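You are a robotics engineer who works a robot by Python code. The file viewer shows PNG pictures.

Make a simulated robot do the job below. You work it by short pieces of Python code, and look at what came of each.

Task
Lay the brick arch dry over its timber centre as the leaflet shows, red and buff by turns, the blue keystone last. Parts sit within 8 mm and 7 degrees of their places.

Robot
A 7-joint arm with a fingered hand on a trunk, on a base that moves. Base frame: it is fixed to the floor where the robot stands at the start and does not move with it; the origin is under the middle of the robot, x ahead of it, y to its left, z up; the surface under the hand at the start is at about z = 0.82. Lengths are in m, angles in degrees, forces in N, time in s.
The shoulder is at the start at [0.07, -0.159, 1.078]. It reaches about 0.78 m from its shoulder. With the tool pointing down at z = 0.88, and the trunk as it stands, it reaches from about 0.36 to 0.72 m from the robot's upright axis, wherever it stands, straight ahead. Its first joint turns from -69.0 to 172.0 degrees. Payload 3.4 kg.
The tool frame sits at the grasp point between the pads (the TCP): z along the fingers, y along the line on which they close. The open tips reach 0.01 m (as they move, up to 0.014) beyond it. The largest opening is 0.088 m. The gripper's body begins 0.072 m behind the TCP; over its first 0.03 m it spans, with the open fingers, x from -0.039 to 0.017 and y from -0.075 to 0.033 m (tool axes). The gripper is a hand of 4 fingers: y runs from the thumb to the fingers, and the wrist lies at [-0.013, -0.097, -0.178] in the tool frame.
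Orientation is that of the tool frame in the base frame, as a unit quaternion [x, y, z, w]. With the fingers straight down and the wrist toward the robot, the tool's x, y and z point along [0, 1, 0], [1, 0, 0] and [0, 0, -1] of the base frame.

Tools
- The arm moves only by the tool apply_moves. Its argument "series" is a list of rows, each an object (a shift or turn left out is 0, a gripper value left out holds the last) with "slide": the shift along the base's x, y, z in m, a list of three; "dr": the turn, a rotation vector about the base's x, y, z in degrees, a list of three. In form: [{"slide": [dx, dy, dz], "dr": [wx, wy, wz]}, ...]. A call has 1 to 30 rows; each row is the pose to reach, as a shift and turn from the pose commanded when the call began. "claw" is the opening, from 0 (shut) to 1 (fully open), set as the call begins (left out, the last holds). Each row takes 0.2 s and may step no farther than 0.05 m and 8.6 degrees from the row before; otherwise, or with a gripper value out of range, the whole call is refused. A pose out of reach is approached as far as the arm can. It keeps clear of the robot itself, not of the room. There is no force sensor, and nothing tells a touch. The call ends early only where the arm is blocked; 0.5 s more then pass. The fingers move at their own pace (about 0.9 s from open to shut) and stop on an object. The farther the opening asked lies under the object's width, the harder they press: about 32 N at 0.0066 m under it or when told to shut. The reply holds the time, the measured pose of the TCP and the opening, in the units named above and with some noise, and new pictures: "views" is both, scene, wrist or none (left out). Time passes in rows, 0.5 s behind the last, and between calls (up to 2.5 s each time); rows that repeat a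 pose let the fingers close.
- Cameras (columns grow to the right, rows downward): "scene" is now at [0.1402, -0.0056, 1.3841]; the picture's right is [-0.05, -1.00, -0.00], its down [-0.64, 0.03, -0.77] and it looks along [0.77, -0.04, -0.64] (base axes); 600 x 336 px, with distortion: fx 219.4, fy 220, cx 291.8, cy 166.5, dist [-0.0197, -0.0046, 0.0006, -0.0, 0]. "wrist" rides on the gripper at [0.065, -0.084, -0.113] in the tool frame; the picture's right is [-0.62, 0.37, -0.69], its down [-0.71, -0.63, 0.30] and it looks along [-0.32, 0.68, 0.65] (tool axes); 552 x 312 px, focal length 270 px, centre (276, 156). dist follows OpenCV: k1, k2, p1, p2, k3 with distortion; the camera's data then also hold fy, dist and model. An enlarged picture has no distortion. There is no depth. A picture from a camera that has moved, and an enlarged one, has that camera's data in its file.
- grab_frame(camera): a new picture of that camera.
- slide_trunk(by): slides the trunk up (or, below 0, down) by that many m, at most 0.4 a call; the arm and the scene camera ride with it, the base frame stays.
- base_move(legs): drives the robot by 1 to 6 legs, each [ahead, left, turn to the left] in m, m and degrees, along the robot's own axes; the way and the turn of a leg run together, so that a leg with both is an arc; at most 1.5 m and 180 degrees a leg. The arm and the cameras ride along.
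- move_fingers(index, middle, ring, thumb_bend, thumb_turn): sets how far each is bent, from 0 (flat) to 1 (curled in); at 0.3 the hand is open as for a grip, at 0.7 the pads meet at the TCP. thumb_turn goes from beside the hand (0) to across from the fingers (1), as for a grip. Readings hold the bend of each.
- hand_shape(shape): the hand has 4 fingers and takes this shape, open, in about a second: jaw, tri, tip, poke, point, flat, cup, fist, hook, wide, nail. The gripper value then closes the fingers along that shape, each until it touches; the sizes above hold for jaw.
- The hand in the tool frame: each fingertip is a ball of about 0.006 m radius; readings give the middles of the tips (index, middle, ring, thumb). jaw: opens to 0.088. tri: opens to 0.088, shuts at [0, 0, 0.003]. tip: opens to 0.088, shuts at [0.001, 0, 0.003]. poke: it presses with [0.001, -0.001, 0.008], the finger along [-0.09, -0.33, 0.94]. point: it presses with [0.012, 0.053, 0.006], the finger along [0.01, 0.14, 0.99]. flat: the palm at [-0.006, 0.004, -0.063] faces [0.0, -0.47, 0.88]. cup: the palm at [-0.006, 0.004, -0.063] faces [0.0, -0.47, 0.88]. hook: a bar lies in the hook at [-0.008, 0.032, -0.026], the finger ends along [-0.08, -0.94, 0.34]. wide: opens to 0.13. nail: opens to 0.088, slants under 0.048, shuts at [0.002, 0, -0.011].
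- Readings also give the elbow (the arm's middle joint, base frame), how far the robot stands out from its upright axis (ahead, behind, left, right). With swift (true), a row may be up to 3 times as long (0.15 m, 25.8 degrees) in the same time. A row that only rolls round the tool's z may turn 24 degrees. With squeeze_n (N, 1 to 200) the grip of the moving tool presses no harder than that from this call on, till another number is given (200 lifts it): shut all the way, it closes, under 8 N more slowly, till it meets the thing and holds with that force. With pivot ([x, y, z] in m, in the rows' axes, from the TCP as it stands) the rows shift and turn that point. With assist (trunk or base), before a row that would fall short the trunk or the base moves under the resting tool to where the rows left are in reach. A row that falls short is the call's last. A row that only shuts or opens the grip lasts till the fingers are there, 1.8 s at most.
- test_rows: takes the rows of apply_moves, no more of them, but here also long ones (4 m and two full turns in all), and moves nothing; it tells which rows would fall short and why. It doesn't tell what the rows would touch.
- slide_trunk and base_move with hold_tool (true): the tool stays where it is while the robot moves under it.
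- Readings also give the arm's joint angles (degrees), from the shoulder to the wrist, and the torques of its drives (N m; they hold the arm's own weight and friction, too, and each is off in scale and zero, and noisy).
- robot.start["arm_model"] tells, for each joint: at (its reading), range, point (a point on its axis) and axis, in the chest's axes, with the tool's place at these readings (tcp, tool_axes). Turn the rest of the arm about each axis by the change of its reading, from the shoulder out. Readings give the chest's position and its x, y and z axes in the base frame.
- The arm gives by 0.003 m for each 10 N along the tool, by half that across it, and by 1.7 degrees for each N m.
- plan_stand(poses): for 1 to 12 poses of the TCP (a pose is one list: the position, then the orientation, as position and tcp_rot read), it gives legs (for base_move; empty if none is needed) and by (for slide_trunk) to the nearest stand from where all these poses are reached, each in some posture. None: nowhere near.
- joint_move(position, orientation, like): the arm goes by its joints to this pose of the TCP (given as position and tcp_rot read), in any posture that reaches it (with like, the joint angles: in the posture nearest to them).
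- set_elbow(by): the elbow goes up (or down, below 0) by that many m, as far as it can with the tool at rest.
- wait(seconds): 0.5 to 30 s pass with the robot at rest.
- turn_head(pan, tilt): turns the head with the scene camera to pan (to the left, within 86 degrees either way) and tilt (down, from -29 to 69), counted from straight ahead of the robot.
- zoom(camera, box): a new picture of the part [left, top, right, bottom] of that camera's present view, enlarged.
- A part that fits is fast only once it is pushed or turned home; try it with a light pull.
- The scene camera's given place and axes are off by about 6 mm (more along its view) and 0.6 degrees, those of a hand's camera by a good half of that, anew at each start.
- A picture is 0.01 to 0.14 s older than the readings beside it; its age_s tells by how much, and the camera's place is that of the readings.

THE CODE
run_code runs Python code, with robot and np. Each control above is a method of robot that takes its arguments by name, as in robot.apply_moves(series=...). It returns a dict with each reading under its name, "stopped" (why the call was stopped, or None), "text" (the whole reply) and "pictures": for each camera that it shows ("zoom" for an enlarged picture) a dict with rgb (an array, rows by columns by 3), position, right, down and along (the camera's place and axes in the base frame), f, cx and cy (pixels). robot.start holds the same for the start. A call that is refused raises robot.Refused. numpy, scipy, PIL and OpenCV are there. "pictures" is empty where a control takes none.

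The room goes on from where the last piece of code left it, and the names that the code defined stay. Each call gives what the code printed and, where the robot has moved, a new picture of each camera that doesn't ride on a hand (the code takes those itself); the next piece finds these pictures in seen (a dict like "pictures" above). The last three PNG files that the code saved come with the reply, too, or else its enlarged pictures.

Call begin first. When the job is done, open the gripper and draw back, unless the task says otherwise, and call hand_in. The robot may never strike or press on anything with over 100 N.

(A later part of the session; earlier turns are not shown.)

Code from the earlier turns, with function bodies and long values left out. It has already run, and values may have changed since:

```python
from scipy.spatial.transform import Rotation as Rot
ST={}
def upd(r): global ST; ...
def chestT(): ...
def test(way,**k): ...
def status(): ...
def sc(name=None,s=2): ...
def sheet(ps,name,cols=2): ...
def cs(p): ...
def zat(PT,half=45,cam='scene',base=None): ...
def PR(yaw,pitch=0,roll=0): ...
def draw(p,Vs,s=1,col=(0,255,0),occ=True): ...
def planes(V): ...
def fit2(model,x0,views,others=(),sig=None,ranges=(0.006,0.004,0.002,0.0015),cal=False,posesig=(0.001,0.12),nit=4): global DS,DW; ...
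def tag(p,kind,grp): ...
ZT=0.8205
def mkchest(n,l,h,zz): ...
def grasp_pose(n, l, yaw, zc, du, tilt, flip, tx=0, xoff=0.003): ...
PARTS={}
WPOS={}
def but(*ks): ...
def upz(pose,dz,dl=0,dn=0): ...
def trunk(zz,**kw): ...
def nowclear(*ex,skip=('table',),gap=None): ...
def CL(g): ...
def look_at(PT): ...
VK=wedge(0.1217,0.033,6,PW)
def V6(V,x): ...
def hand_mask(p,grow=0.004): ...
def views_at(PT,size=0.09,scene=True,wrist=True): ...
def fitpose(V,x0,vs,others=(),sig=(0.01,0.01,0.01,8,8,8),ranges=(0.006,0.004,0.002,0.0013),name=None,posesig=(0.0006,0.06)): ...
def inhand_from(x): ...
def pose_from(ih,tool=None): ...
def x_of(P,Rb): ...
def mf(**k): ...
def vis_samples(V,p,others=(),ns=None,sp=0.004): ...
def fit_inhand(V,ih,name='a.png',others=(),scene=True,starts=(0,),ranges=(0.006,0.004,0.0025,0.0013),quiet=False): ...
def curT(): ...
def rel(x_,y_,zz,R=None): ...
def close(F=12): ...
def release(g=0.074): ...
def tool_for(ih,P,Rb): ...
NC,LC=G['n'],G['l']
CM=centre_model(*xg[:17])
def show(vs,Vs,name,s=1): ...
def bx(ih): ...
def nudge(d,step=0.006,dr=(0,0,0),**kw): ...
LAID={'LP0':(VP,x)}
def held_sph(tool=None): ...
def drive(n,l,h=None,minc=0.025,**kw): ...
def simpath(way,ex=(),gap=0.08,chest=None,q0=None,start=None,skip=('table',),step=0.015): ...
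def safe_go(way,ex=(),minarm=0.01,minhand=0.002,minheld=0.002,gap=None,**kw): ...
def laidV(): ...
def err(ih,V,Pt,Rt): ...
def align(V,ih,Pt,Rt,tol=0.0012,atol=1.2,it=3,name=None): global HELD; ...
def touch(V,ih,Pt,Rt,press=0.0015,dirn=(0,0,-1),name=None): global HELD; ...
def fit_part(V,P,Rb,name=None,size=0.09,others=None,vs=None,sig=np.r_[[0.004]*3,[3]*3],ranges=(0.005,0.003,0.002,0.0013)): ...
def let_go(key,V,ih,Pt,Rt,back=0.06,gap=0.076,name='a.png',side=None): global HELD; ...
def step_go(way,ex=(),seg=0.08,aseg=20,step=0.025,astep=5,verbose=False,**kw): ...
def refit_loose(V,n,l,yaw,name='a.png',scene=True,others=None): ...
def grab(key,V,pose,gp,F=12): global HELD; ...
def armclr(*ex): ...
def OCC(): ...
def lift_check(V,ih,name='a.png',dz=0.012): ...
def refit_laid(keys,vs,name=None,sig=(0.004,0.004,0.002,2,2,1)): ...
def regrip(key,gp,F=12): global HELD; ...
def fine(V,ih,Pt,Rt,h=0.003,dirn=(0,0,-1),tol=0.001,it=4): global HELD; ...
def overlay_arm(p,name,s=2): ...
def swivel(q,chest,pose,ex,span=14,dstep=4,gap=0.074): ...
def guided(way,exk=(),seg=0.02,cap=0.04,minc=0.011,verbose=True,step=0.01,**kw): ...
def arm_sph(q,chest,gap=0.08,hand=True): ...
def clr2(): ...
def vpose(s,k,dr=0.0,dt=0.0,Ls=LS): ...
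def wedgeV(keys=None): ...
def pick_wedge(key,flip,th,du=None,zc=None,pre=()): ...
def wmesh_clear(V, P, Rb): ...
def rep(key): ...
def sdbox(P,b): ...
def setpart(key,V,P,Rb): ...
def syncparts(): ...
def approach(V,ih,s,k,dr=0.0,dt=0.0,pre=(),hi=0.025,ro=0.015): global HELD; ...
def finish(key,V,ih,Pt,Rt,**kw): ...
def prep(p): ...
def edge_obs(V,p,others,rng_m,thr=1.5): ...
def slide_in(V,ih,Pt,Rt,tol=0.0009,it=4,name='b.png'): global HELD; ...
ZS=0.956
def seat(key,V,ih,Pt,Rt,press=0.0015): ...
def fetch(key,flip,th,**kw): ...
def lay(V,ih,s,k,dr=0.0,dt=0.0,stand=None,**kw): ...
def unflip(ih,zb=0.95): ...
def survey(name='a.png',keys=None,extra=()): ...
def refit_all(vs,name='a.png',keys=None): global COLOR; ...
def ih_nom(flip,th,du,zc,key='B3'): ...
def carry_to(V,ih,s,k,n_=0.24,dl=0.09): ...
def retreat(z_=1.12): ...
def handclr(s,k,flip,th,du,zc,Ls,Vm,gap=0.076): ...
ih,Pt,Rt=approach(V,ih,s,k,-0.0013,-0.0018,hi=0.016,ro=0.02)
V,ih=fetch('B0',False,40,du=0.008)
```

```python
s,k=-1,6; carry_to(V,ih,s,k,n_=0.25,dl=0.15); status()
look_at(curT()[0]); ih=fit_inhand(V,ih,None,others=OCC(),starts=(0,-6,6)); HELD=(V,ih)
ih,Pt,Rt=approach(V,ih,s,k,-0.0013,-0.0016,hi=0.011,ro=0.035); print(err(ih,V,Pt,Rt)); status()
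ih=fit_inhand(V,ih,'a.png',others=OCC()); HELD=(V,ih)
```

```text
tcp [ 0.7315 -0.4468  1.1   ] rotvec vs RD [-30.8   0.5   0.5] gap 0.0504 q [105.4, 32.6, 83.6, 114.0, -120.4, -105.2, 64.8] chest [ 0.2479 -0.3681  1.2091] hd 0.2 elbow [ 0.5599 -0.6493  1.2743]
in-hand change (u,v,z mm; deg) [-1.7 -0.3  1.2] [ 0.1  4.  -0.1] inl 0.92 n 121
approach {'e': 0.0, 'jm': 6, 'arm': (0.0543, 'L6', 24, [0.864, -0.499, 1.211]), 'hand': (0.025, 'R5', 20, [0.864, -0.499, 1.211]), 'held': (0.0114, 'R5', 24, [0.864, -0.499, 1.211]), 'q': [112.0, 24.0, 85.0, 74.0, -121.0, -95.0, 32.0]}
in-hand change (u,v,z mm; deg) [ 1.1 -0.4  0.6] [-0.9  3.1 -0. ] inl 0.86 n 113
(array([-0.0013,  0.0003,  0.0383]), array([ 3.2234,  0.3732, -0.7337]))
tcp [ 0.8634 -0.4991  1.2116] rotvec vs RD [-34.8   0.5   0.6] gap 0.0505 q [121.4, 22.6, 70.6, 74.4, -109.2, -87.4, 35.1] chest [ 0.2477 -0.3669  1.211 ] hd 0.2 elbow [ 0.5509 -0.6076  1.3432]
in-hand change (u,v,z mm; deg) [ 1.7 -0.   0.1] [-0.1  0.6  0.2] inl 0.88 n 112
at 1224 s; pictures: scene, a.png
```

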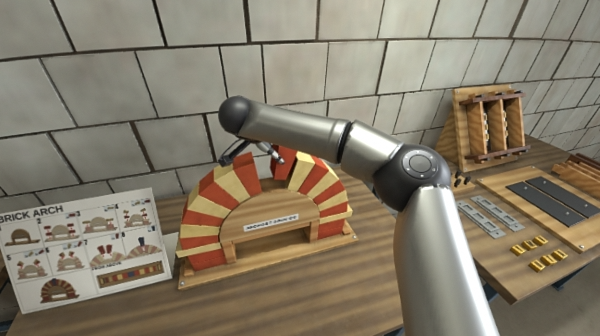

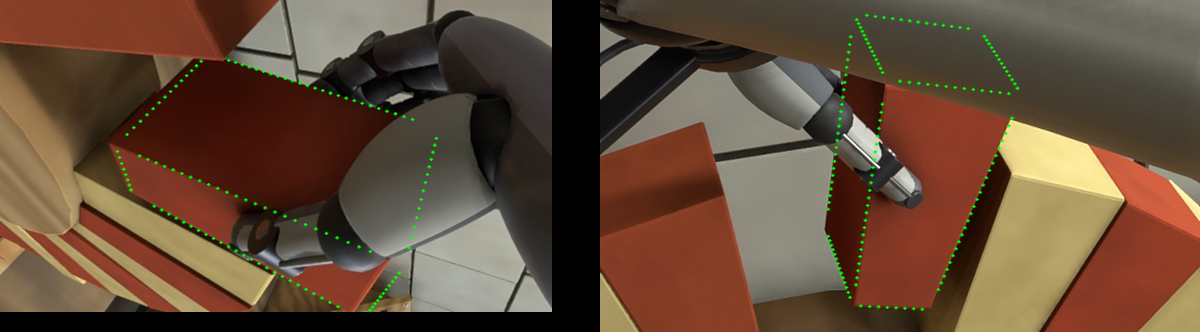

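```python
def shift_ih(ih,du=0,dv=0,dw=0): return (ih[0]+ih[1]@np.array([du,dv,dw]),ih[1])
res=[]
for du in (-0.005,-0.003,0):
    i2=fit_inhand(V,shift_ih(ih,du),None,others=OCC(),ranges=(0.003,0.002,0.0013),quiet=True); res.append((fit_inhand.q[0]*fit_inhand.q[1],i2)); print(du,fit_inhand.q,(ih[1].T@(i2[0]-ih[0])*1000).round(1))
ih=max(res,key=lambda r:r[0])[1]; ih=fit_inhand(V,ih,'a.png',others=OCC(),ranges=(0.002,0.0013)); HELD=(V,ih)
```

```text
-0.005 (np.float64(0.8260869565217391), 115) [-3.3  0.1 -0.1]
-0.003 (np.float64(0.8), 115) [-3. -0. -0.]
0 (np.float64(0.9038461538461539), 104) [ 0.2 -0.1  0.1]
in-hand change (u,v,z mm; deg) [ 0.1 -0.   0. ] [ 0.1 -0.  -0.1] inl 0.83 n 115
at 1224 s; pictures: a.png
```

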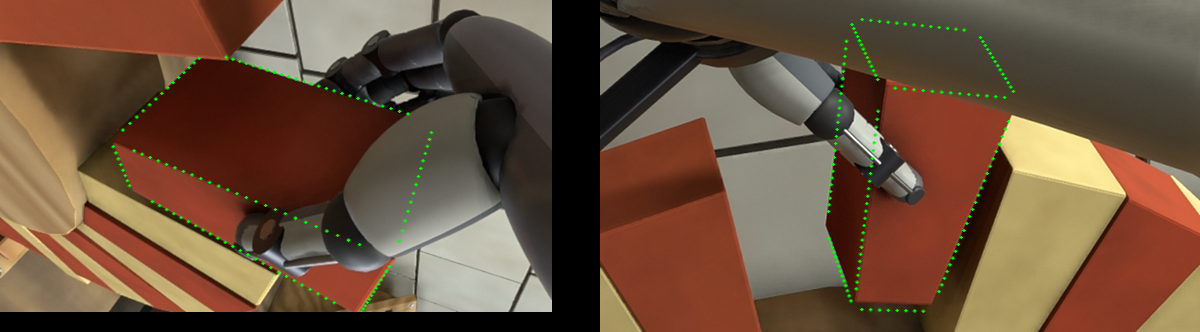

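```python
upd(robot.wait(seconds=1.0)); status()
ih=fit_inhand(V,ih,None,others=OCC(),ranges=(0.004,0.003,0.002,0.0013)); HELD=(V,ih)
P,Rb=pose_from(ih); sheet([draw(p_,[V@Rb.T+P]+laidV()+CM) for p_ in fit_inhand.cams],'a.png'); print(err(ih,V,Pt,Rt))
```

```text
tcp [ 0.8634 -0.4991  1.2116] rotvec vs RD [-34.8   0.5   0.6] gap 0.0505 q [121.4, 22.6, 70.6, 74.4, -109.2, -87.4, 35.1] chest [ 0.2477 -0.3669  1.211 ] hd 0.2 elbow [ 0.5509 -0.6076  1.3432]
in-hand change (u,v,z mm; deg) [ 0.1 -0.  -0.1] [-0.   0.3  0.1] inl 0.86 n 118
(array([-0.0013,  0.0009,  0.0364]), array([ 2.754 , -0.1411, -0.7117]))
at 1225 s; pictures: scene, a.png
```

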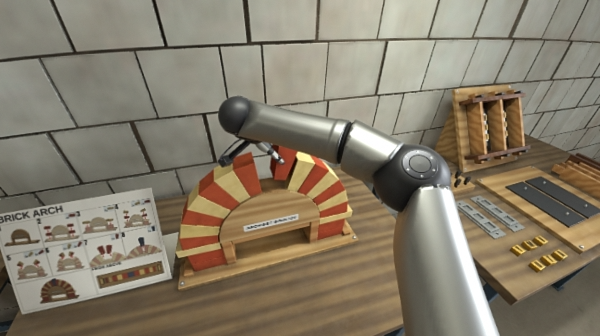

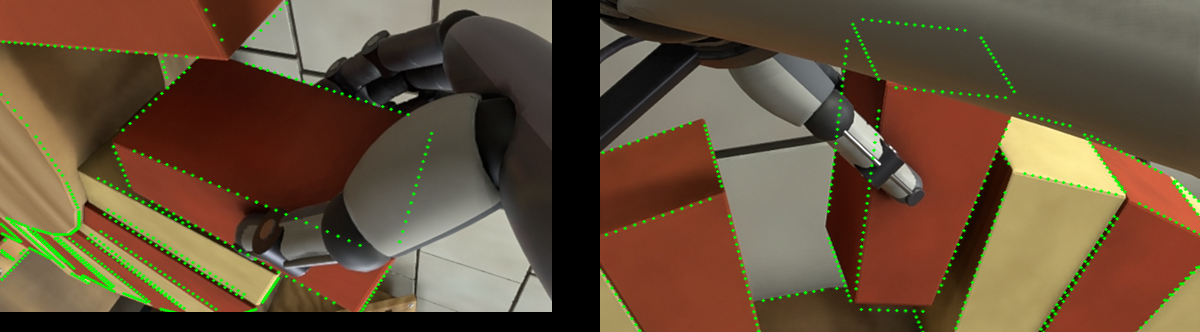

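```python
u_,w_=Rt[:,0],Rt[:,2]
t=tool_for(ih,Pt+0.008*u_+0.006*w_,Rt); print(safe_go([(t[0],t[1],0.008)],astep=3))
def multifit(V,ih,name='a.png',N=14,seed=0):
    rng=np.random.default_rng(seed); P,Rb0=pose_from(ih); c=V.mean(0); C0=P+Rb0@c; vs=views_at(C0,0.085); p,R=curT(); out=[]
    for i in range(N):
        x0=np.r_[rng.normal(0,0.002,3),rng.normal(0,1,3)*[1,2.5,1]]*(i>0); Rb=Rb0@Rot.from_rotvec(np.radians(x0[3:])).as_matrix(); C=C0+Rb0@x0[:3]
        def mod(x,Rb=Rb,C=C): return (V-c)@(Rb@Rot.from_rotvec(np.radians(x[3:])).as_matrix()).T+C+Rb@x[:3]
        x=fit2(mod,np.zeros(6),vs,others=OCC(),sig=np.r_[[0.004]*3,[4,8,4]],ranges=(0.003,0.002,0.0013),posesig=(0.0006,0.06))
        R2=Rb@Rot.from_rotvec(np.radians(x[3:])).as_matrix(); C2=C+Rb@x[:3]
        out.append((fit2.inl*fit2.n,fit2.inl,R2,C2,fit2.cams))
    out.sort(key=lambda o:-o[0])
    for o in out[:6]: print(round(o[0]),round(o[1],2),(Rb0.T@(o[3]-C0)*1000).round(1),Rot.from_matrix(Rb0.T@o[2]).as_rotvec(degrees=True).round(1))
    _,_,R2,C2,cams=out[0]; P2=C2-R2@c
    if name: sheet([draw(p_,[V@R2.T+P2]) for p_ in cams],name)
    return R.T@(P2-p),R.T@R2
ih=multifit(V,ih); HELD=(V,ih); e,ea=err(ih,V,Pt,Rt); print((Rt.T@e*1000).round(1),ea.round(1))
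```

```text
{'e': 0.0, 'jm': 28, 'arm': (0.0339, 'L6', 23, [0.865, -0.496, 1.184]), 'hand': (0.0115, 'L6', 28, [0.865, -0.496, 1.184]), 'held': (0.0064, 'R5', 36, [0.865, -0.496, 1.184]), 'q': [119.0, 22.0, 68.0, 77.0, -112.0, -86.0, 38.0]}
96 0.97 [-0.4  0.3 -0.6] [-0.1  0.6 -0. ]
96 0.91 [-0.2  0.2 -0.2] [ 0.4  0.4 -0.2]
96 0.91 [ 0.1 -0.1  0.2] [ 0.4  0.3 -0.3]
95 0.9 [ 0.   0.2 -0.2] [ 0.4  0.6 -0. ]
94 0.9 [-0.   0.3 -0.5] [0.2 1.  0.1]
90 0.99 [ 2.1 -0.5  0.6] [0.4 1.1 0.5]
[7.9 2.  5.8] [ 0.5 -0.2 -0.2]
at 1226 s; pictures: scene, a.png
```

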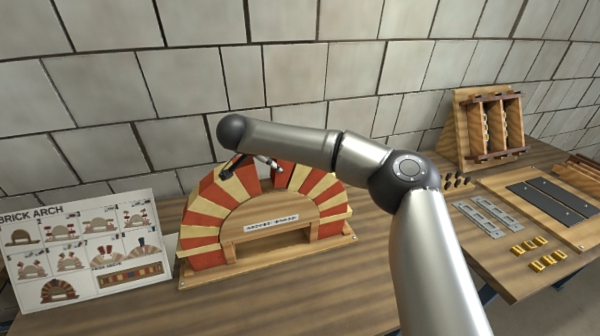

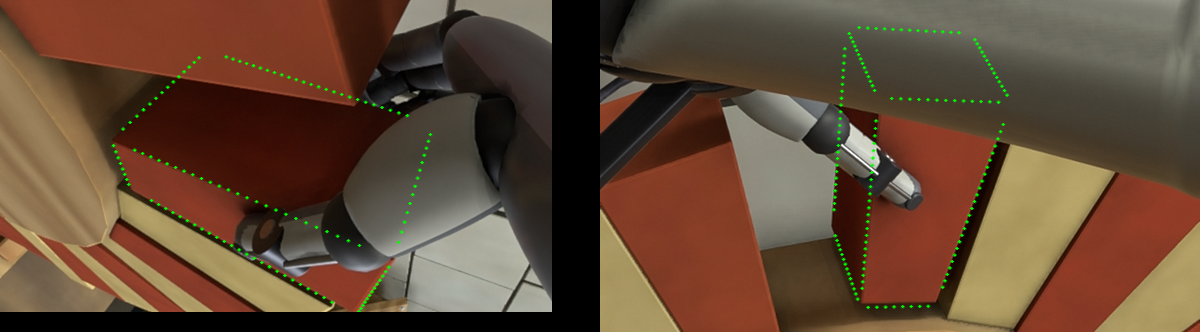

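```python
ih,e=touch(V,ih,Pt+0.0015*u_,Rt,press=0.001,dirn=-w_,name='b.png')
ih,e=slide_in(V,ih,Pt,Rt); print((Rt.T@e*1000).round(1)); status()
```

```text
touch [-0.8  0.4  1.2] [-0.6  0.  -0.2] dtq [-1.9  0.3 -0.8 -0.8  0.2 -0.2 -0.1] inl 0.91 n 102
 slide [ 0.6 -0.4  0.9] [-1.2 -0.3 -0.1] inl 0.83 n 105
[ 0.6 -0.4  0.9]
tcp [ 0.8641 -0.4985  1.1749] rotvec vs RD [-37.8   0.3   1. ] gap 0.0503 q [118.4, 23.0, 68.5, 78.3, -113.2, -86.5, 38.8] chest [ 0.2467 -0.3665  1.2109] hd 0.2 elbow [ 0.5591 -0.6126  1.3299]
at 1228 s; pictures: scene, b.png
```

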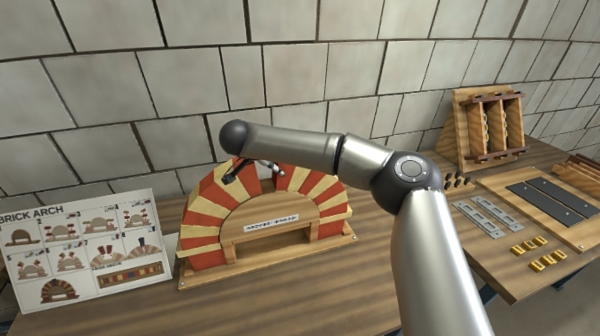

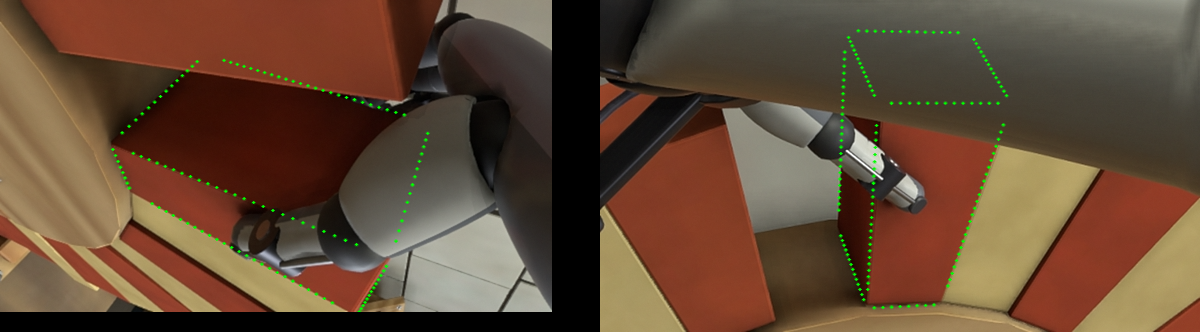

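```python
p,R=curT(); P,Rb=pose_from(ih); PARTS['R6']=('poly',)+planes(V@Rb.T+P); hd=HELD; HELD=None
d=np.array([0,0.012,0.07]); s_=simpath([(p+d,R)],(),0.074,step=0.005); print(s_, test([(p+d,R)])[:100]); HELD=hd; del PARTS['R6']
assert s_['hand'][0]>0.002 and s_['arm'][0]>0.015
finish('R6',V,ih,Pt,Rt,gap=0.074,side=d); status()
```

```text
{'e': 0.0001, 'jm': 25, 'arm': (0.0288, 'L6', 23, [0.864, -0.498, 1.18]), 'hand': (0.0048, 'R6', 25, [0.864, -0.495, 1.198]), 'held': (1,), 'q': [123.0, 18.0, 72.0, 69.0, -109.0, -90.0, 30.0]} every row is in reach
fingertips at the last pose, as now bent (base frame): [[0.979, -0.276, 1.239]
R6 laid: err mm [-0.2 -0.3  0.4] deg [-0.4 -0.1 -0.4] inl 0.77 n 223
R6 n,radial,tangential mm [-0.2 -1.  -1.7] deg [-0.4 -0.1 -0.4]
tcp [ 0.8632 -0.4858  1.2442] rotvec vs RD [-37.7   0.4   1.1] gap 0.0754 q [123.2, 18.2, 71.7, 68.8, -108.7, -90.1, 30.5] chest [ 0.247  -0.367   1.2105] hd 0.2 elbow [ 0.5492 -0.5858  1.3524]
at 1232 s; pictures: scene, a.png
```

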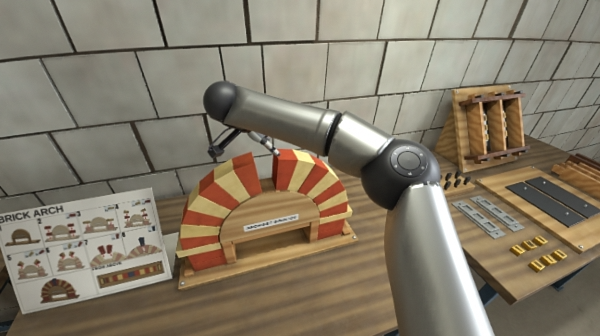

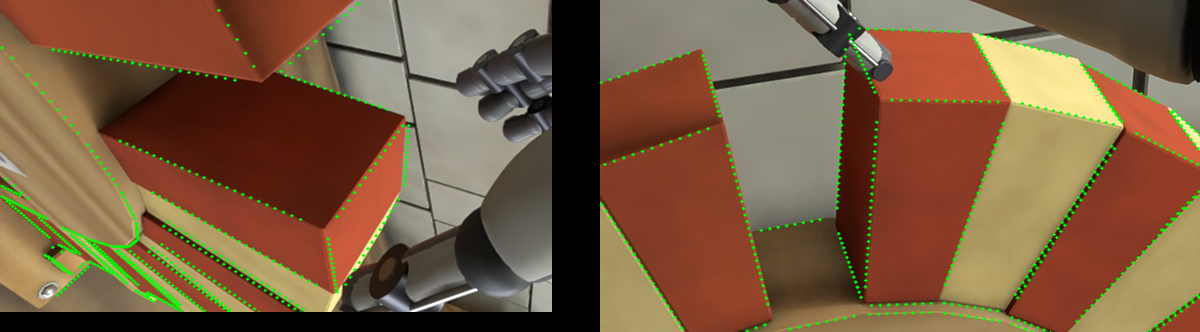

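```python
retreat(); status()
drive(0.19,LC,0); safe_go([rel(0.42,-0.42,1.12)]); vs=survey()
b=cs(sc()); p=zat([NC-0.03,LC,1.185],48,base=b); p['kind']=1; m=hand_mask(p); p=tag(p,1,1); p['mask']=m; vs.append(p)
refit_all(vs)
for k_ in('L6','R6'):
    W=V6(*LAID[k_]); print(k_,(W[[2,3,6,7]]-[NC,LC,ZS]).round(4))
```

```text
tcp [ 0.7267 -0.5106  1.1222] rotvec vs RD [ 0.  -0.1 -0.1] gap 0.0754 q [122.5, 61.7, 71.7, 122.5, -104.5, -72.7, 63.6] chest [ 0.2461 -0.3676  1.2099] hd 0.2 elbow [ 0.4556 -0.7552  1.2882]
inl 0.96 n 2057
LP0 [ 0.0011  0.2097  0.838  -0.0889  0.0964 -0.1587]
LP1 [ 0.0009  0.2103  0.8818  0.64    0.2422 -0.3483]
RP0 [ 0.0007 -0.21    0.8388 -0.0917  0.6691 -0.1089]
RP1 [ 0.0003 -0.2108  0.8824 -0.4142  0.3761  0.3172]
LI [ 0.002   0.2242  0.9244 -2.0463 -0.1469  1.2087]
RI [ 0.     -0.2226  0.927   0.4997  0.3292  2.3517]
R0 n,rad,tan [-0.7 -0.   0.3] [-0.3 -1.5 -0.4]
L0 n,rad,tan [ 0.9  2.6 -1.8] [ 0.3 -0.9 -0.7]
R1 n,rad,tan [ 0.1  0.2 -0.5] [ 0.2 -0.4 -0.1]
L1 n,rad,tan [ 1.6  0.6 -2.7] [ 0.1 -1.9 -0.9]
R2 n,rad,tan [-1.5 -1.1 -0.3] [-0.4  0.1  0. ]
L2 n,rad,tan [ 0.6 -1.2 -1.3] [ 0.1 -0.6  0.3]
R3 n,rad,tan [ 0.5 -1.  -1.2] [-0.6 -0.3 -1.4]
L3 n,rad,tan [ 1.8 -1.3 -3.3] [ 0.1 -1.1 -1.3]
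R4 n,rad,tan [-0.3 -1.5 -1.6] [-0.   0.4 -0.2]
L4 n,rad,tan [ 1.2 -1.7 -2.5] [ 0.1 -1.3 -1.6]
R5 n,rad,tan [ 1.9 -1.5 -1.6] [-0.1 -0.1 -0. ]
L5 n,rad,tan [ 2.6 -1.7 -2.2] [-0.1  0.2 -0.4]
L6 n,rad,tan [ 1.4 -1.4 -2.4] [-0.  -0.1 -0.4]
R6 n,rad,tan [ 0.6 -1.1 -1.7] [-0.1 -0.3 -0.1]
L6 [[ 0.0294  0.0301  0.2606]
 [ 0.0296  0.0194  0.1592]
 [-0.0266  0.0304  0.2605]
 [-0.0264  0.0197  0.1591]]
R6 [[-0.0279 -0.0295  0.2608]
 [-0.0274 -0.019   0.1594]
 [ 0.0281 -0.0296  0.2611]
 [ 0.0286 -0.019   0.1597]]
at 1240 s; pictures: scene, a.png
```

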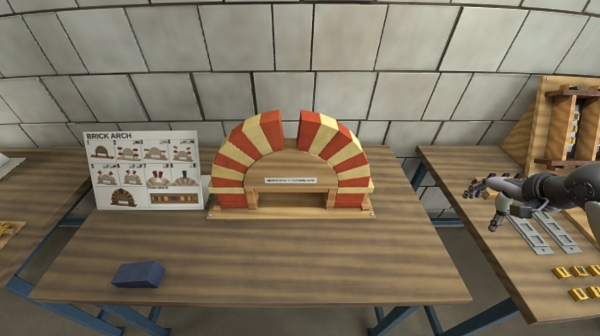

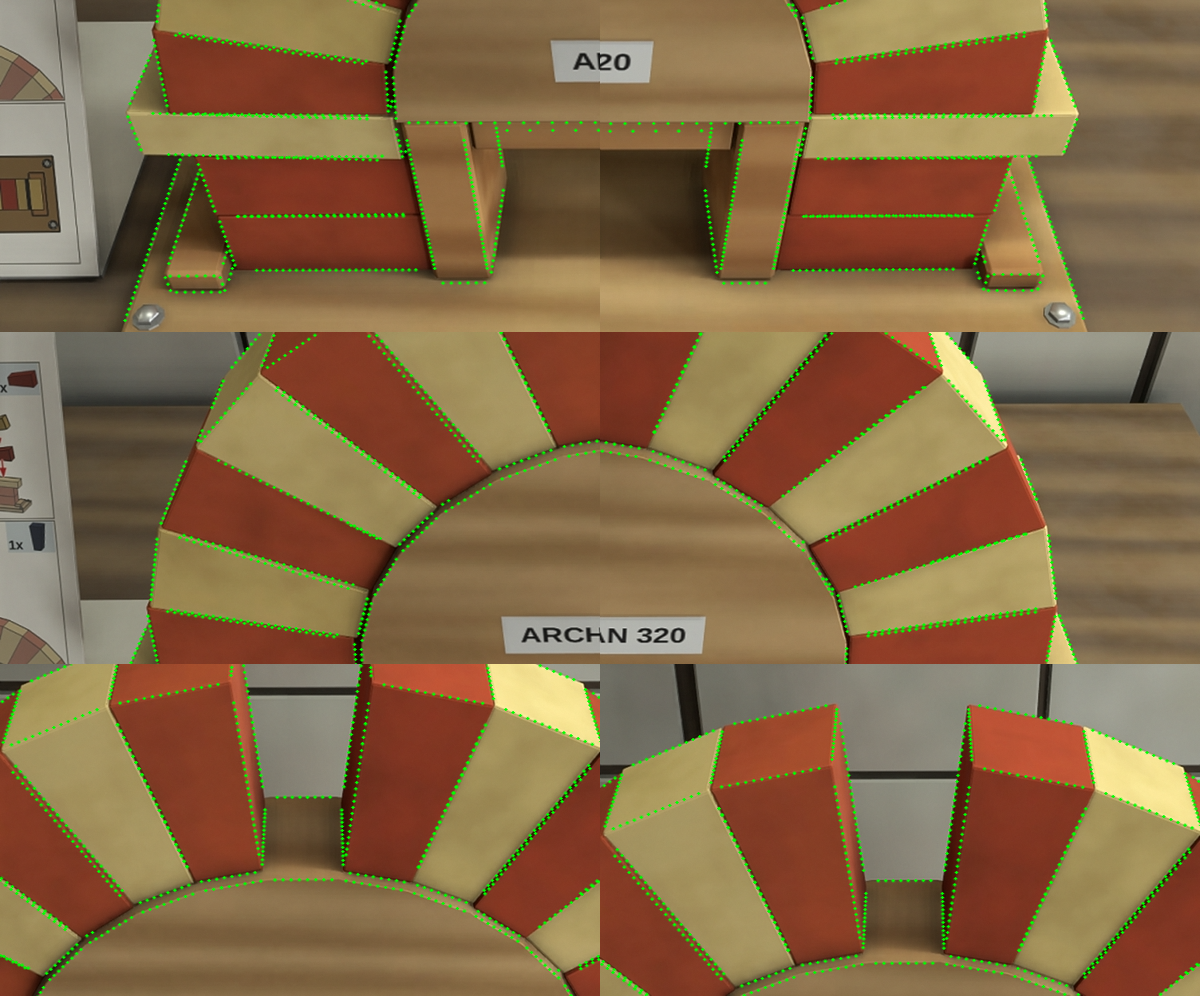

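```python
safe_go([rel(0.49,-0.15,1.12)]); status()
n,l,_=WPOS['F1']; qn=np.array(ST['joint angles']); c0=chestT(); p0,R0=curT()
for th,du,zc in ((48,0.018,0.031),(52,0.02,0.031)):
  g=grasp_pose(n,l,0,ZT+zc,du,th,False,0,0.004); ax=-g[1][:,2]
  for nn in (0.06,0.10):
    for dl in (0.0,0.05,0.10,0.15):
        ch=mkchest(nn,l+dl,0,1.2); st=(p0-c0[0]+ch[0],R0)
        s_=simpath([(g[0]+0.06*ax+[0,0,0.07],g[1]),(g[0]+0.06*ax,g[1]),(g[0],g[1])],['F1'],0.075,chest=ch,q0=qn,start=st,skip=())
        print(th,nn,dl,s_['e'],s_['jm'],s_['arm'][:2],s_['hand'][:2],s_['q'])
```

```text
tcp [ 0.6807 -0.6147  1.1162] rotvec vs RD [0.1 0.3 0.2] gap 0.0754 q [121.3, 61.9, 70.8, 120.7, -105.2, -70.9, 61.9] chest [ 0.1932 -0.4651  1.2128] hd 0.2 elbow [ 0.4011 -0.8547  1.2859]
48 0.06 0.0 0.0002 23 (0.0713, 'table') (0.0109, 'table') [56.0, 48.0, 91.0, 94.0, -141.0, -12.0, 90.0]
48 0.06 0.05 0.0002 23 (0.0713, 'table') (0.0109, 'table') [76.0, 52.0, 64.0, 93.0, -66.0, 5.0, 27.0]
48 0.06 0.1 0.0002 23 (0.0713, 'table') (0.0109, 'table') [61.0, 60.0, 85.0, 91.0, -41.0, -8.0, -9.0]
48 0.06 0.15 0.0002 23 (0.0714, 'table') (0.0109, 'table') [60.0, 63.0, 86.0, 86.0, -21.0, -15.0, -30.0]
48 0.1 0.0 0.0001 4 (0.0713, 'table') (0.0109, 'table') [52.0, 53.0, 92.0, 104.0, -160.0, -15.0, 107.0]
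48 0.1 0.05 0.0002 22 (0.0713, 'table') (0.0109, 'table') [47.0, 60.0, 99.0, 103.0, -131.0, -10.0, 75.0]
48 0.1 0.1 0.0002 22 (0.0713, 'table') (0.0109, 'table') [61.0, 65.0, 81.0, 100.0, -39.0, -2.0, -12.0]
48 0.1 0.15 0.0002 22 (0.0714, 'table') (0.0109, 'table') [61.0, 70.0, 81.0, 96.0, -9.0, -11.0, -42.0]
52 0.06 0.0 0.0002 23 (0.0644, 'table') (0.01, 'table') [51.0, 49.0, 97.0, 93.0, -125.0, -9.0, 73.0]
52 0.06 0.05 0.0002 23 (0.0644, 'table') (0.01, 'table') [58.0, 55.0, 88.0, 91.0, -52.0, -4.0, 3.0]
52 0.06 0.1 0.0002 23 (0.0645, 'table') (0.01, 'table') [54.0, 59.0, 93.0, 88.0, -27.0, -11.0, -23.0]
52 0.06 0.15 0.0002 23 (0.0645, 'table') (0.01, 'table') [57.0, 63.0, 88.0, 84.0, -10.0, -19.0, -39.0]
52 0.1 0.0 0.0002 11 (0.0645, 'table') (0.01, 'table') [46.0, 53.0, 99.0, 102.0, -153.0, -11.0, 98.0]
52 0.1 0.05 0.0002 22 (0.0643, 'table') (0.01, 'table') [61.0, 60.0, 80.0, 101.0, -56.0, 3.0, 8.0]
52 0.1 0.1 0.0002 22 (0.0645, 'table') (0.01, 'table') [51.0, 65.0, 92.0, 98.0, -18.0, -7.0, -33.0]
52 0.1 0.15 0.0001 22 (0.0645, 'table') (0.01, 'table') [59.0, 69.0, 82.0, 93.0, 4.0, -15.0, -54.0]
at 1242 s; pictures: scene
```

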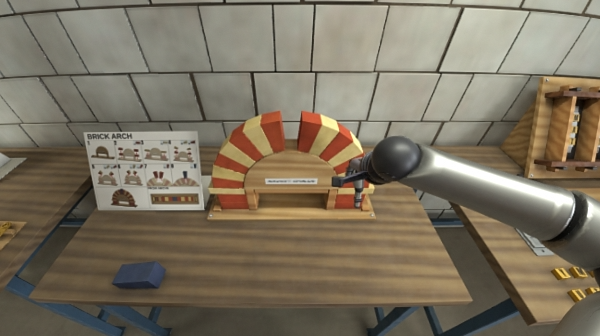

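```python
th,du,zc=48,0.02,0.031
g=grasp_pose(n,l,0,ZT+zc,du,th,False,0,0.004); ax=-g[1][:,2]
for nn,dl in ((0.03,0.15),(0.03,0.2),(0.0,0.18),(0.06,0.22)):
    ch=mkchest(nn,l+dl,0,1.2); st=(p0-c0[0]+ch[0],R0)
    for way in ([(g[0]+0.06*ax+[0,0,0.07],g[1])],[(g[0]+0.06*ax+[0,0,0.07],g[1]),(g[0]+0.06*ax,g[1]),(g[0],g[1])]):
        s_=simpath(way,['F1'],0.075,chest=ch,q0=qn,start=st,skip=()); print(nn,dl,s_['e'],s_['jm'],s_['q'])
drive(0.03,LC,0); drive(0.03,l+0.18,0); trunk(1.2,hold_tool=True)
s_=safe_go([(g[0]+0.06*ax+[0,0,0.07],g[1]),(g[0]+0.06*ax,g[1])],['F1'],minarm=0.015,minhand=0.005,astep=5); look_at(g[0]); status()
pose=refit_loose(VK,*WPOS['F1'],name='c.png',others=[]); print(pose,fit2.inl)
```

```text
0.03 0.15 0.0001 24 [79.0, 70.0, 81.0, 87.0, -37.0, -28.0, -6.0]
0.03 0.15 0.0001 24 [60.0, 58.0, 89.0, 78.0, -25.0, -19.0, -25.0]
0.03 0.2 0.0002 24 [80.0, 71.0, 80.0, 79.0, -28.0, -35.0, -17.0]
0.03 0.2 0.0002 24 [62.0, 60.0, 86.0, 71.0, -15.0, -27.0, -36.0]
0.0 0.18 0.0002 25 [77.0, 64.0, 85.0, 73.0, -32.0, -36.0, -13.0]
0.0 0.18 0.0002 25 [60.0, 53.0, 91.0, 64.0, -23.0, -28.0, -29.0]
0.06 0.22 0.0002 23 [85.0, 77.0, 73.0, 83.0, -24.0, -36.0, -21.0]
0.06 0.22 0.0002 23 [65.0, 66.0, 79.0, 76.0, -5.0, -27.0, -44.0]
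tcp [ 0.5867 -0.0786  0.8945] rotvec vs RD [48.1  0.2 -0.1] gap 0.0754 q [69.5, 65.4, 81.3, 73.1, -16.7, -32.0, -31.4] chest [0.0373 0.1799 1.1997] hd -0.8 elbow [ 0.2342 -0.2251  1.1456]
refit d [-0.0006  0.0001 -0.0006 -0.0068] inl 0.92 n 247
[ 0.5874 -0.0121 -0.0068] 0.9230769230769231
at 1253 s; pictures: scene, c.png
```

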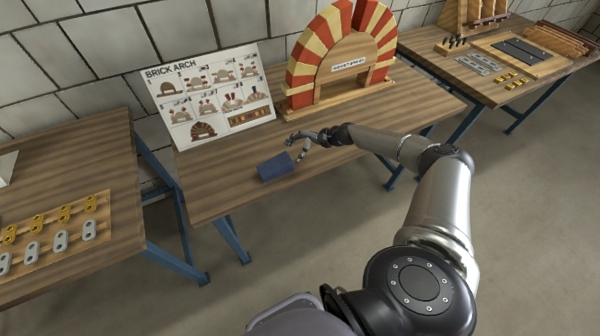

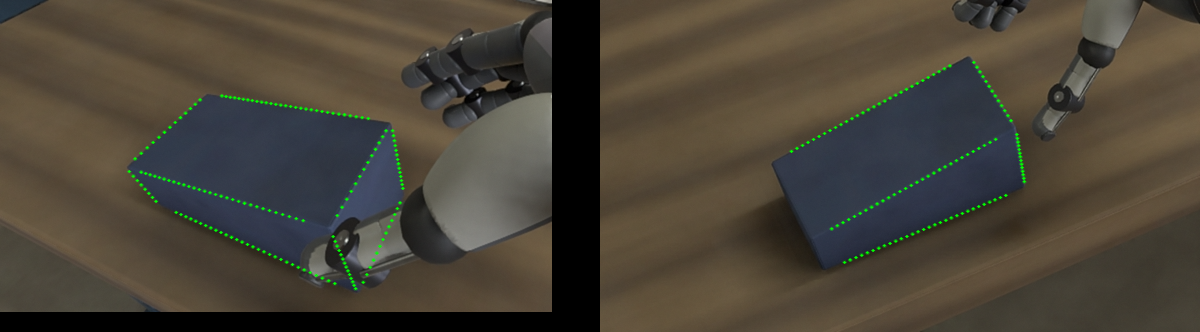

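```python
V=VK; g=grasp_pose(*pose,ZT+zc,du,th,False,0,0.004); ax=-g[1][:,2]
s_=safe_go([(g[0]+0.04*ax,g[1],0.015),(g[0],g[1],0.01)],['F1']); print(s_['hand'],(curT()[0]-g[0]).round(4))
ih0=inhand_from([pose[0],pose[1],ZT,pose[2],0,0]); close(12)
nudge([0,0,0.012]); ih=fit_inhand(V,ih0,'a.png',others=OCC(),starts=(0,-5,5,-10,10)); print(x_of(*pose_from(ih)),ST['finger_gap'],ST['fingertips'])
```

```text
(0.1665, 'board', 22, [0.587, -0.07, 0.889]) [-0.0015  0.0002  0.0019]
closed 0.0507 [[0.0054, 0.03, 0.0026], [-0.0087, 0.0323, 0.0031], [-0.0235, 0.0325, 0.0001], [-0.0003, -0.0317, 0.0032]]
in-hand change (u,v,z mm; deg) [ 2.5 -1.3 -3.6] [ 0.1 -7.8  0.2] inl 0.91 n 181
[ 0.5873 -0.0179  0.8292  0.0886  7.9426 -0.0564] 0.0508 [[0.0054, 0.03, 0.0026], [-0.0098, 0.0319, 0.0029], [-0.0235, 0.0325, 0.0001], [-0.0006, -0.0323, 0.0037]]
at 1259 s; pictures: scene, a.png
```

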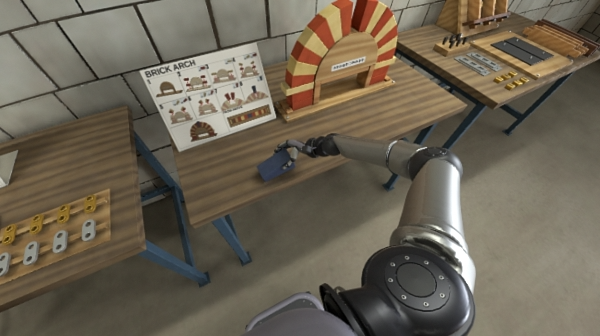

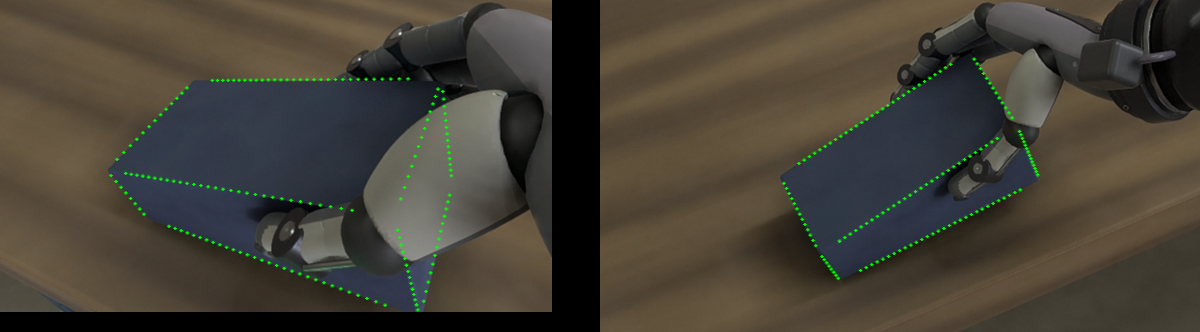

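```python
del PARTS['F1']; HELD=(V,ih)
P,Rb=pose_from(ih); e0=np.array([-0.0608,0,0]); E=P+Rb@e0; print(E)
way=[]
for a in np.arange(12,56,4.0):
    Ra=PR(0,a); way.append(tool_for(ih,np.array([E[0],E[1],ZT+0.0008+0.001*(a-8)/47])-Ra@e0,Ra))
print(safe_go(way,minheld=-0.002,step=0.02,astep=5))
nudge([0,0,0.012]); look_at(curT()[0]); ih=fit_inhand(V,ih,'a.png',others=OCC(),starts=(0,-5,5,-10,10)); HELD=(V,ih); print(x_of(*pose_from(ih)),ST['finger_gap'],ST['fingertips']); status()
```

```text
[0.5872 0.0424 0.8208]
{'e': 0.0001, 'jm': 26, 'arm': (0.25, 'board', 23, [0.587, -0.028, 0.876]), 'hand': (0.1802, 'board', 22, [0.587, -0.028, 0.876]), 'held': (0.1939, 'board', 5, [0.587, -0.028, 0.876]), 'q': [127.0, 3.0, -1.0, 103.0, -17.0, 14.0, 15.0]}
in-hand change (u,v,z mm; deg) [-1.2  0.2  1.2] [-0.5  3.5 -0.8] inl 0.97 n 146
[ 0.5863  0.0093  0.8823 -1.0358 48.1508  0.2358] 0.0508 [[0.0054, 0.03, 0.0026], [-0.0083, 0.031, 0.0032], [-0.0243, 0.0316, 0.0003], [-0.0001, -0.0316, 0.0038]]
tcp [0.5862 0.0253 0.9228] rotvec vs RD [ 4.  -0.1  0.1] gap 0.0508 q [128.7, 2.4, -1.0, 103.9, -20.8, 13.0, 19.6] chest [0.0373 0.1798 1.2   ] hd -0.8 elbow [0.3396 0.0052 1.3522]
at 1264 s; pictures: scene, a.png
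```

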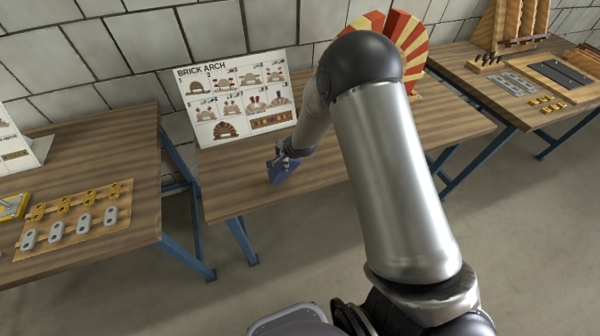

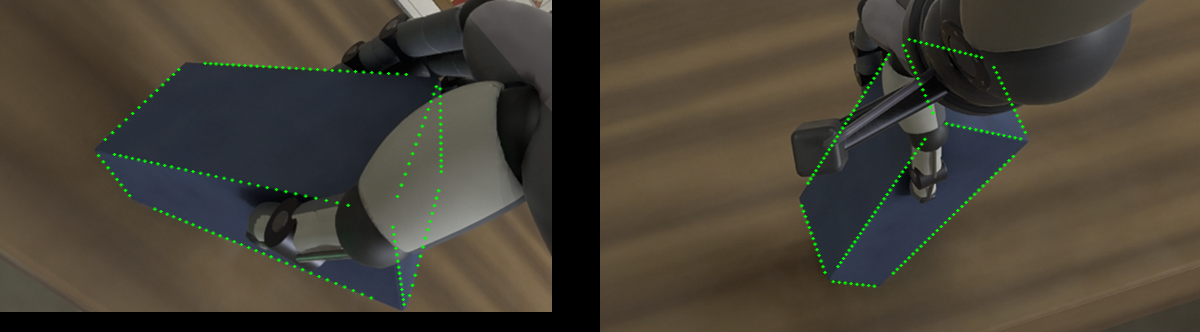

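```python
P,Rb=pose_from(ih)
for zz,a,nn,ll in ((0.97,60,0.58,0.01),(1.03,66,0.56,0.02),(1.08,70,0.54,0.04),(1.12,84,0.53,0.05)):
    way=[tool_for(ih,[0.586,0.009,0.92],PR(0,56)),tool_for(ih,[nn,ll,zz],PR(0,a))]
    print(zz,simpath(way,(),0.051), test(way)[:60])
```

```text
0.97 {'e': 0.0, 'jm': 12, 'arm': (0.281, 'LI', 23, [0.586, 0.027, 0.934]), 'hand': (0.2251, 'LI', 22, [0.586, 0.027, 0.934]), 'held': (0.2287, 'leaf', 6, [0.586, 0.027, 0.934]), 'q': [144.0, -11.0, -2.0, 109.0, -17.0, 2.0, 21.0]} every row is in reach
fingertips at the last pose, as now be
1.03 {'e': 0.0, 'jm': 5, 'arm': (0.281, 'LI', 23, [0.586, 0.027, 0.934]), 'hand': (0.2251, 'LI', 22, [0.586, 0.027, 0.934]), 'held': (0.2287, 'leaf', 6, [0.586, 0.027, 0.934]), 'q': [156.0, -18.0, 0.0, 113.0, -16.0, -7.0, 21.0]} every row is in reach
fingertips at the last pose, as now be
1.08 {'e': 0.0001, 'jm': 2, 'arm': (0.281, 'LI', 23, [0.586, 0.027, 0.934]), 'hand': (0.2251, 'LI', 22, [0.586, 0.027, 0.934]), 'held': (0.2287, 'leaf', 6, [0.586, 0.027, 0.934]), 'q': [166.0, -21.0, 5.0, 114.0, -15.0, -16.0, 22.0]} every row is in reach
fingertips at the last pose, as now be
1.12 {'e': 0.0002, 'jm': 2, 'arm': (0.281, 'LI', 23, [0.586, 0.027, 0.934]), 'hand': (0.2251, 'LI', 22, [0.586, 0.027, 0.934]), 'held': (0.2287, 'leaf', 6, [0.586, 0.027, 0.934]), 'q': [168.0, -18.0, 18.0, 110.0, -48.0, -35.0, 48.0]} every row is in reach
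fingertips at the last pose, as now be
at 1264 s; pictures: scene
```

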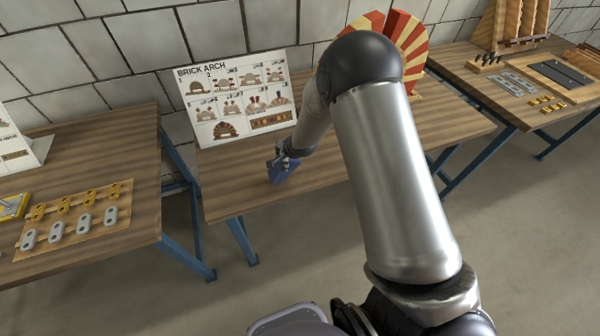

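```python
way=[tool_for(ih,[0.595,0.009,0.92],PR(0,52)),tool_for(ih,[0.635,0.01,1.0],PR(0,56))]
print(safe_go(way,step=0.02,astep=4)); status()
r=upd(robot.set_elbow(by=-0.05)); status(); print(r['text'][-300:])
```

```text
{'e': 0.0, 'jm': 22, 'arm': (0.2741, 'L0', 23, [0.621, 0.03, 1.012]), 'hand': (0.2185, 'LI', 21, [0.621, 0.03, 1.012]), 'held': (0.2134, 'L0', 5, [0.635, 0.031, 1.038]), 'q': [140.0, -1.0, 2.0, 93.0, -21.0, -11.0, 18.0]}
tcp [0.6348 0.0308 1.0355] rotvec vs RD [-3.9  0.1  0.8] gap 0.0508 q [140.4, -1.1, 1.6, 93.9, -20.5, -10.1, 18.0] chest [0.0373 0.18   1.2   ] hd -0.8 elbow [0.3025 0.026  1.3989]
tcp [0.6348 0.0309 1.0356] rotvec vs RD [-4.   0.1  0.8] gap 0.0504 q [131.8, 27.5, 31.3, 93.9, -90.2, -35.4, 61.0] chest [0.0373 0.18   1.1996] hd -0.8 elbow [ 0.308  -0.1017  1.3546]
 1.3546]
trunk travel left (down, up): [-0.822, 0.018]
robot x, y, heading: [-0.0038, 0.1803, 11.9]
stands out: [0.658, 0.242, 0.264, 0.351]
chest position: [-0.0036, 0.1838, 1.1996]
chest axes: [[0.978, 0.2085, -0.0016], [-0.2085, 0.978, 0.001], [0.0018, -0.0006, 1.0]]
head pan, tilt: [-19.3, 52.7]
at 1268 s; pictures: scene
```

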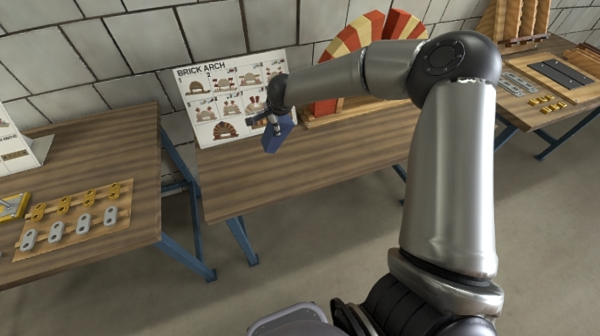

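```python
r=upd(robot.set_elbow(by=-0.05)); status()
Rt=PR(0.07,84); mid=(VK[0]+VK[3]+VK[4]+VK[7])/4
Pt=np.array([NC+0.0005,LC+0.0002,ZS+0.1597])-Rt@mid; print(Pt, vpose(-1,7,-0.0013,0,Ls=0.1217)[0]); print(((VK@Rt.T+Pt)-[NC,LC,ZS]).round(4))
c=chestT()[0]
print(safe_go([tool_for(ih,[c[0]+0.54,c[1]-0.14,1.08],PR(0,70))],step=0.025,astep=4)); status()
look_at(curT()[0]); ih=fit_inhand(V,ih,'a.png',others=OCC(),starts=(0,-5,5)); HELD=(V,ih)
qn=np.array(ST['joint angles']); c0=chestT(); p0,R0=curT(); UP=np.array([0,0,1.])
for nn in (0.19,0.22,0.25):
  for dl in (0.08,0.14,0.2):
    ch=mkchest(nn,LC+dl,0,1.21); st=(p0-c0[0]+ch[0],R0)
    for way in ([tool_for(ih,[0.76,Pt[1],Pt[2]+0.06],Rt)],[tool_for(ih,[0.76,Pt[1],Pt[2]+0.06],Rt),tool_for(ih,Pt+0.06*UP,Rt)],[tool_for(ih,[0.76,Pt[1],Pt[2]+0.06],Rt),tool_for(ih,Pt+0.06*UP,Rt),tool_for(ih,Pt+0.001*UP,Rt)]):
        s_=simpath(way,(),0.051,chest=ch,q0=qn,start=st); print(nn,dl,s_['e'],s_['jm'],s_['arm'][:2],s_['hand'][:2],s_['held'][:2],s_['q'])
```

```text
tcp [0.6347 0.0309 1.0354] rotvec vs RD [-4.   0.1  0.8] gap 0.0504 q [121.1, 38.2, 50.0, 93.9, -101.5, -49.0, 58.6] chest [0.0392 0.1798 1.1982] hd -0.8 elbow [ 0.313  -0.1362  1.3042]
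[ 0.8633 -0.4869  1.1762] [ 0.8625 -0.4871  1.1764]
[[-0.0275 -0.0163  0.1597]
 [-0.0275 -0.0291  0.2807]
 [-0.0275  0.0294  0.2807]
 [-0.0275  0.0167  0.1597]
 [ 0.0285 -0.0163  0.1597]
 [ 0.0285 -0.029   0.2807]
 [ 0.0285  0.0295  0.2807]
 [ 0.0285  0.0167  0.1597]]
{'e': 0.0, 'jm': 36, 'arm': (0.2869, 'L0', 23, [0.627, 0.036, 1.046]), 'hand': (0.2298, 'LI', 21, [0.627, 0.036, 1.046]), 'held': (0.2225, 'L0', 5, [0.627, 0.036, 1.046]), 'q': [134.0, 31.0, 52.0, 104.0, -98.0, -67.0, 63.0]}
tcp [0.5798 0.0697 1.1144] rotvec vs RD [-18.    0.6   0.7] gap 0.0503 q [134.0, 30.5, 52.1, 103.7, -97.9, -67.7, 62.4] chest [0.0393 0.1792 1.1983] hd -0.8 elbow [ 0.3003 -0.1029  1.3629]
in-hand change (u,v,z mm; deg) [-2.4 -0.1  2.3] [ 0.2  5.  -0.3] inl 0.97 n 193
0.19 0.08 0.0 29 (0.1074, 'L6') (0.0333, 'L6') (0.0467, 'R6') [138.0, 9.0, 57.0, 75.0, -89.0, -86.0, 39.0]
0.19 0.08 0.0026 9 (0.0961, 'L6') (0.0278, 'L6') (0.0088, 'R6') [115.0, -14.0, 56.0, 11.0, -89.0, -81.0, 8.0]
0.19 0.08 0.0026 9 (0.0533, 'L5') (0.0015, 'L6') (-0.0001, 'centre') [118.0, -4.0, 54.0, 37.0, -91.0, -77.0, 24.0]
0.19 0.14 0.0 30 (0.1103, 'L6') (0.0341, 'L6') (0.0467, 'R6') [140.0, 19.0, 54.0, 82.0, -91.0, -83.0, 37.0]
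0.19 0.14 0.0001 25 (0.0974, 'L6') (0.0284, 'L6') (0.0088, 'R6') [122.0, 2.0, 55.0, 36.0, -90.0, -78.0, 15.0]
0.19 0.14 0.0001 25 (0.0533, 'L5') (0.0015, 'L6') (-0.0001, 'centre') [121.0, 6.0, 52.0, 50.0, -93.0, -74.0, 26.0]
0.19 0.2 0.0 27 (0.1118, 'L6') (0.034, 'L6') (0.0467, 'R6') [143.0, 28.0, 51.0, 86.0, -94.0, -80.0, 33.0]
0.19 0.2 0.0002 27 (0.0973, 'L6') (0.0284, 'L6') (0.0088, 'R6') [125.0, 11.0, 53.0, 45.0, -91.0, -75.0, 14.0]
0.19 0.2 0.0002 27 (0.0533, 'L5') (0.0014, 'L6') (-0.0001, 'centre') [124.0, 15.0, 50.0, 56.0, -95.0, -70.0, 24.0]
0.22 0.08 0.0 28 (0.0908, 'R6') (0.0211, 'R6') (0.0399, 'centre') [142.0, 12.0, 58.0, 83.0, -88.0, -87.0, 43.0]
0.22 0.08 0.0002 22 (0.0908, 'R6') (0.0211, 'R6') (0.0088, 'R6') [126.0, -1.0, 56.0, 44.0, -89.0, -82.0, 24.0]
0.22 0.08 0.0002 22 (0.0533, 'L5') (0.0014, 'L6') (-0.0001, 'centre') [124.0, 2.0, 53.0, 55.0, -92.0, -78.0, 34.0]
0.22 0.14 0.0 26 (0.0924, 'L6') (0.0222, 'L6') (0.0399, 'centre') [144.0, 22.0, 54.0, 90.0, -91.0, -85.0, 41.0]
0.22 0.14 0.0001 26 (0.0924, 'L6') (0.0222, 'L6') (0.0088, 'R6') [129.0, 9.0, 54.0, 55.0, -91.0, -79.0, 24.0]
0.22 0.14 0.0001 26 (0.0533, 'L5') (0.0014, 'L6') (-0.0001, 'centre') [127.0, 12.0, 51.0, 64.0, -94.0, -75.0, 33.0]
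0.22 0.2 0.0 23 (0.0892, 'L4') (0.0225, 'L6') (0.0399, 'centre') [147.0, 31.0, 51.0, 94.0, -94.0, -82.0, 36.0]
0.22 0.2 0.0001 23 (0.0892, 'L4') (0.0225, 'L6') (0.0088, 'R6') [131.0, 17.0, 52.0, 60.0, -93.0, -76.0, 22.0]
0.22 0.2 0.0001 23 (0.0533, 'L5') (0.0014, 'L6') (-0.0001, 'centre') [129.0, 20.0, 49.0, 69.0, -97.0, -72.0, 31.0]
0.25 0.08 0.0 25 (0.0638, 'R6') (-0.0059, 'R6') (0.0129, 'centre') [145.0, 15.0, 59.0, 91.0, -86.0, -89.0, 47.0]
0.25 0.08 0.0001 25 (0.0638, 'R6') (-0.0059, 'R6') (0.0088, 'R6') [132.0, 4.0, 56.0, 59.0, -89.0, -84.0, 31.0]
0.25 0.08 0.0001 25 (0.0533, 'L5') (-0.0059, 'R6') (-0.0001, 'centre') [129.0, 6.0, 54.0, 68.0, -92.0, -80.0, 40.0]
0.25 0.14 0.0 22 (0.0654, 'L6') (-0.0045, 'L6') (0.0129, 'centre') [148.0, 25.0, 55.0, 98.0, -90.0, -87.0, 44.0]
0.25 0.14 0.0 22 (0.0654, 'L6') (-0.0045, 'L6') (0.0088, 'R6') [134.0, 14.0, 54.0, 67.0, -91.0, -81.0, 30.0]
0.25 0.14 0.0 22 (0.0533, 'L5') (-0.0045, 'L6') (-0.0001, 'centre') [132.0, 15.0, 51.0, 75.0, -95.0, -77.0, 39.0]
0.25 0.2 0.0 19 (0.0654, 'L6') (-0.0048, 'L6') (0.0126, 'centre') [151.0, 34.0, 51.0, 102.0, -93.0, -85.0, 39.0]
0.25 0.2 0.0 19 (0.0654, 'L6') (-0.0048, 'L6') (0.0088, 'R6') [136.0, 22.0, 52.0, 72.0, -93.0, -78.0, 27.0]
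0.25 0.2 0.0 19 (0.0533, 'L5') (-0.0048, 'L6') (-0.0001, 'centre') [134.0, 24.0, 49.0, 80.0, -98.0, -74.0, 36.0]
at 1272 s; pictures: scene, a.png
```

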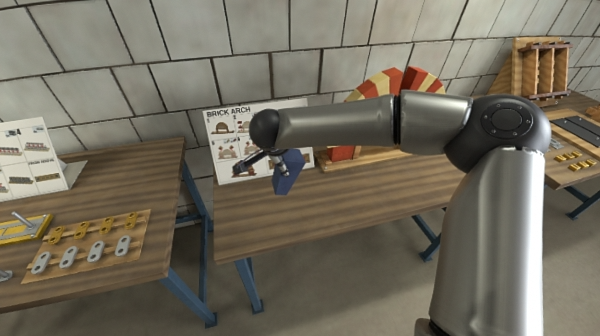

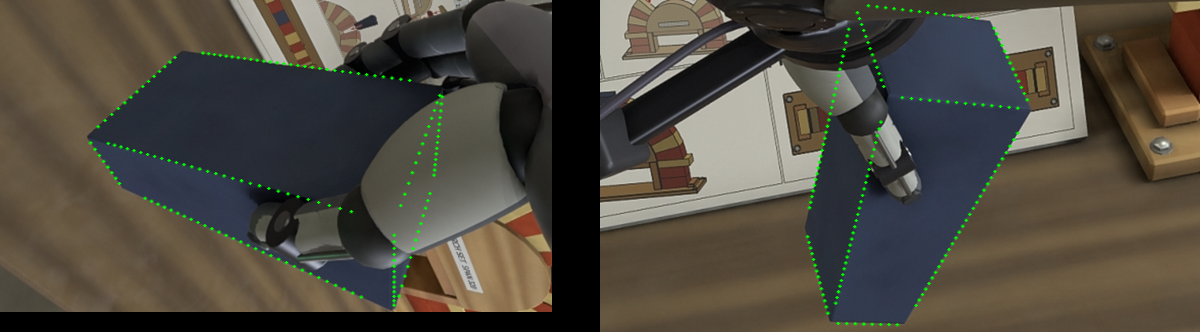

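```python
trunk(1.21); drive(0.04,LC+0.14,0); drive(0.19,LC+0.14,0)
print(safe_go([tool_for(ih,[0.72,Pt[1],Pt[2]+0.06],Rt)],step=0.025,astep=4,minarm=0.02,minhand=0.02,minheld=0.02))
drive(0.225,LC+0.14,0); status()
look_at(curT()[0]-[0,0,0.03]); ih=fit_inhand(V,ih,'a.png',others=OCC(),starts=(0,-5,5)); HELD=(V,ih); print(err(ih,V,Pt,Rt))
```

```text
{'e': 0.0, 'jm': 25, 'arm': (0.1224, 'R6', 23, [0.73, -0.428, 1.139]), 'hand': (0.0527, 'L6', 22, [0.73, -0.428, 1.139]), 'held': (0.0701, 'centre', 30, [0.73, -0.428, 1.139]), 'q': [145.0, 24.0, 55.0, 93.0, -91.0, -86.0, 42.0]}
tcp [ 0.7541 -0.4505  1.2607] rotvec vs RD [-36.8   0.6   0.8] gap 0.0499 q [145.9, 22.9, 54.4, 92.7, -90.3, -85.4, 41.8] chest [ 0.2257 -0.3246  1.2093] hd 0.2 elbow [ 0.4573 -0.5689  1.421 ]
in-hand change (u,v,z mm; deg) [-1.8 -0.2  2.6] [-0.3  8.5  0.9] inl 0.94 n 160
(array([-0.1073,  0.0037,  0.058 ]), array([ 8.4959,  0.6658, -0.0453]))
at 1283 s; pictures: scene, a.png
```

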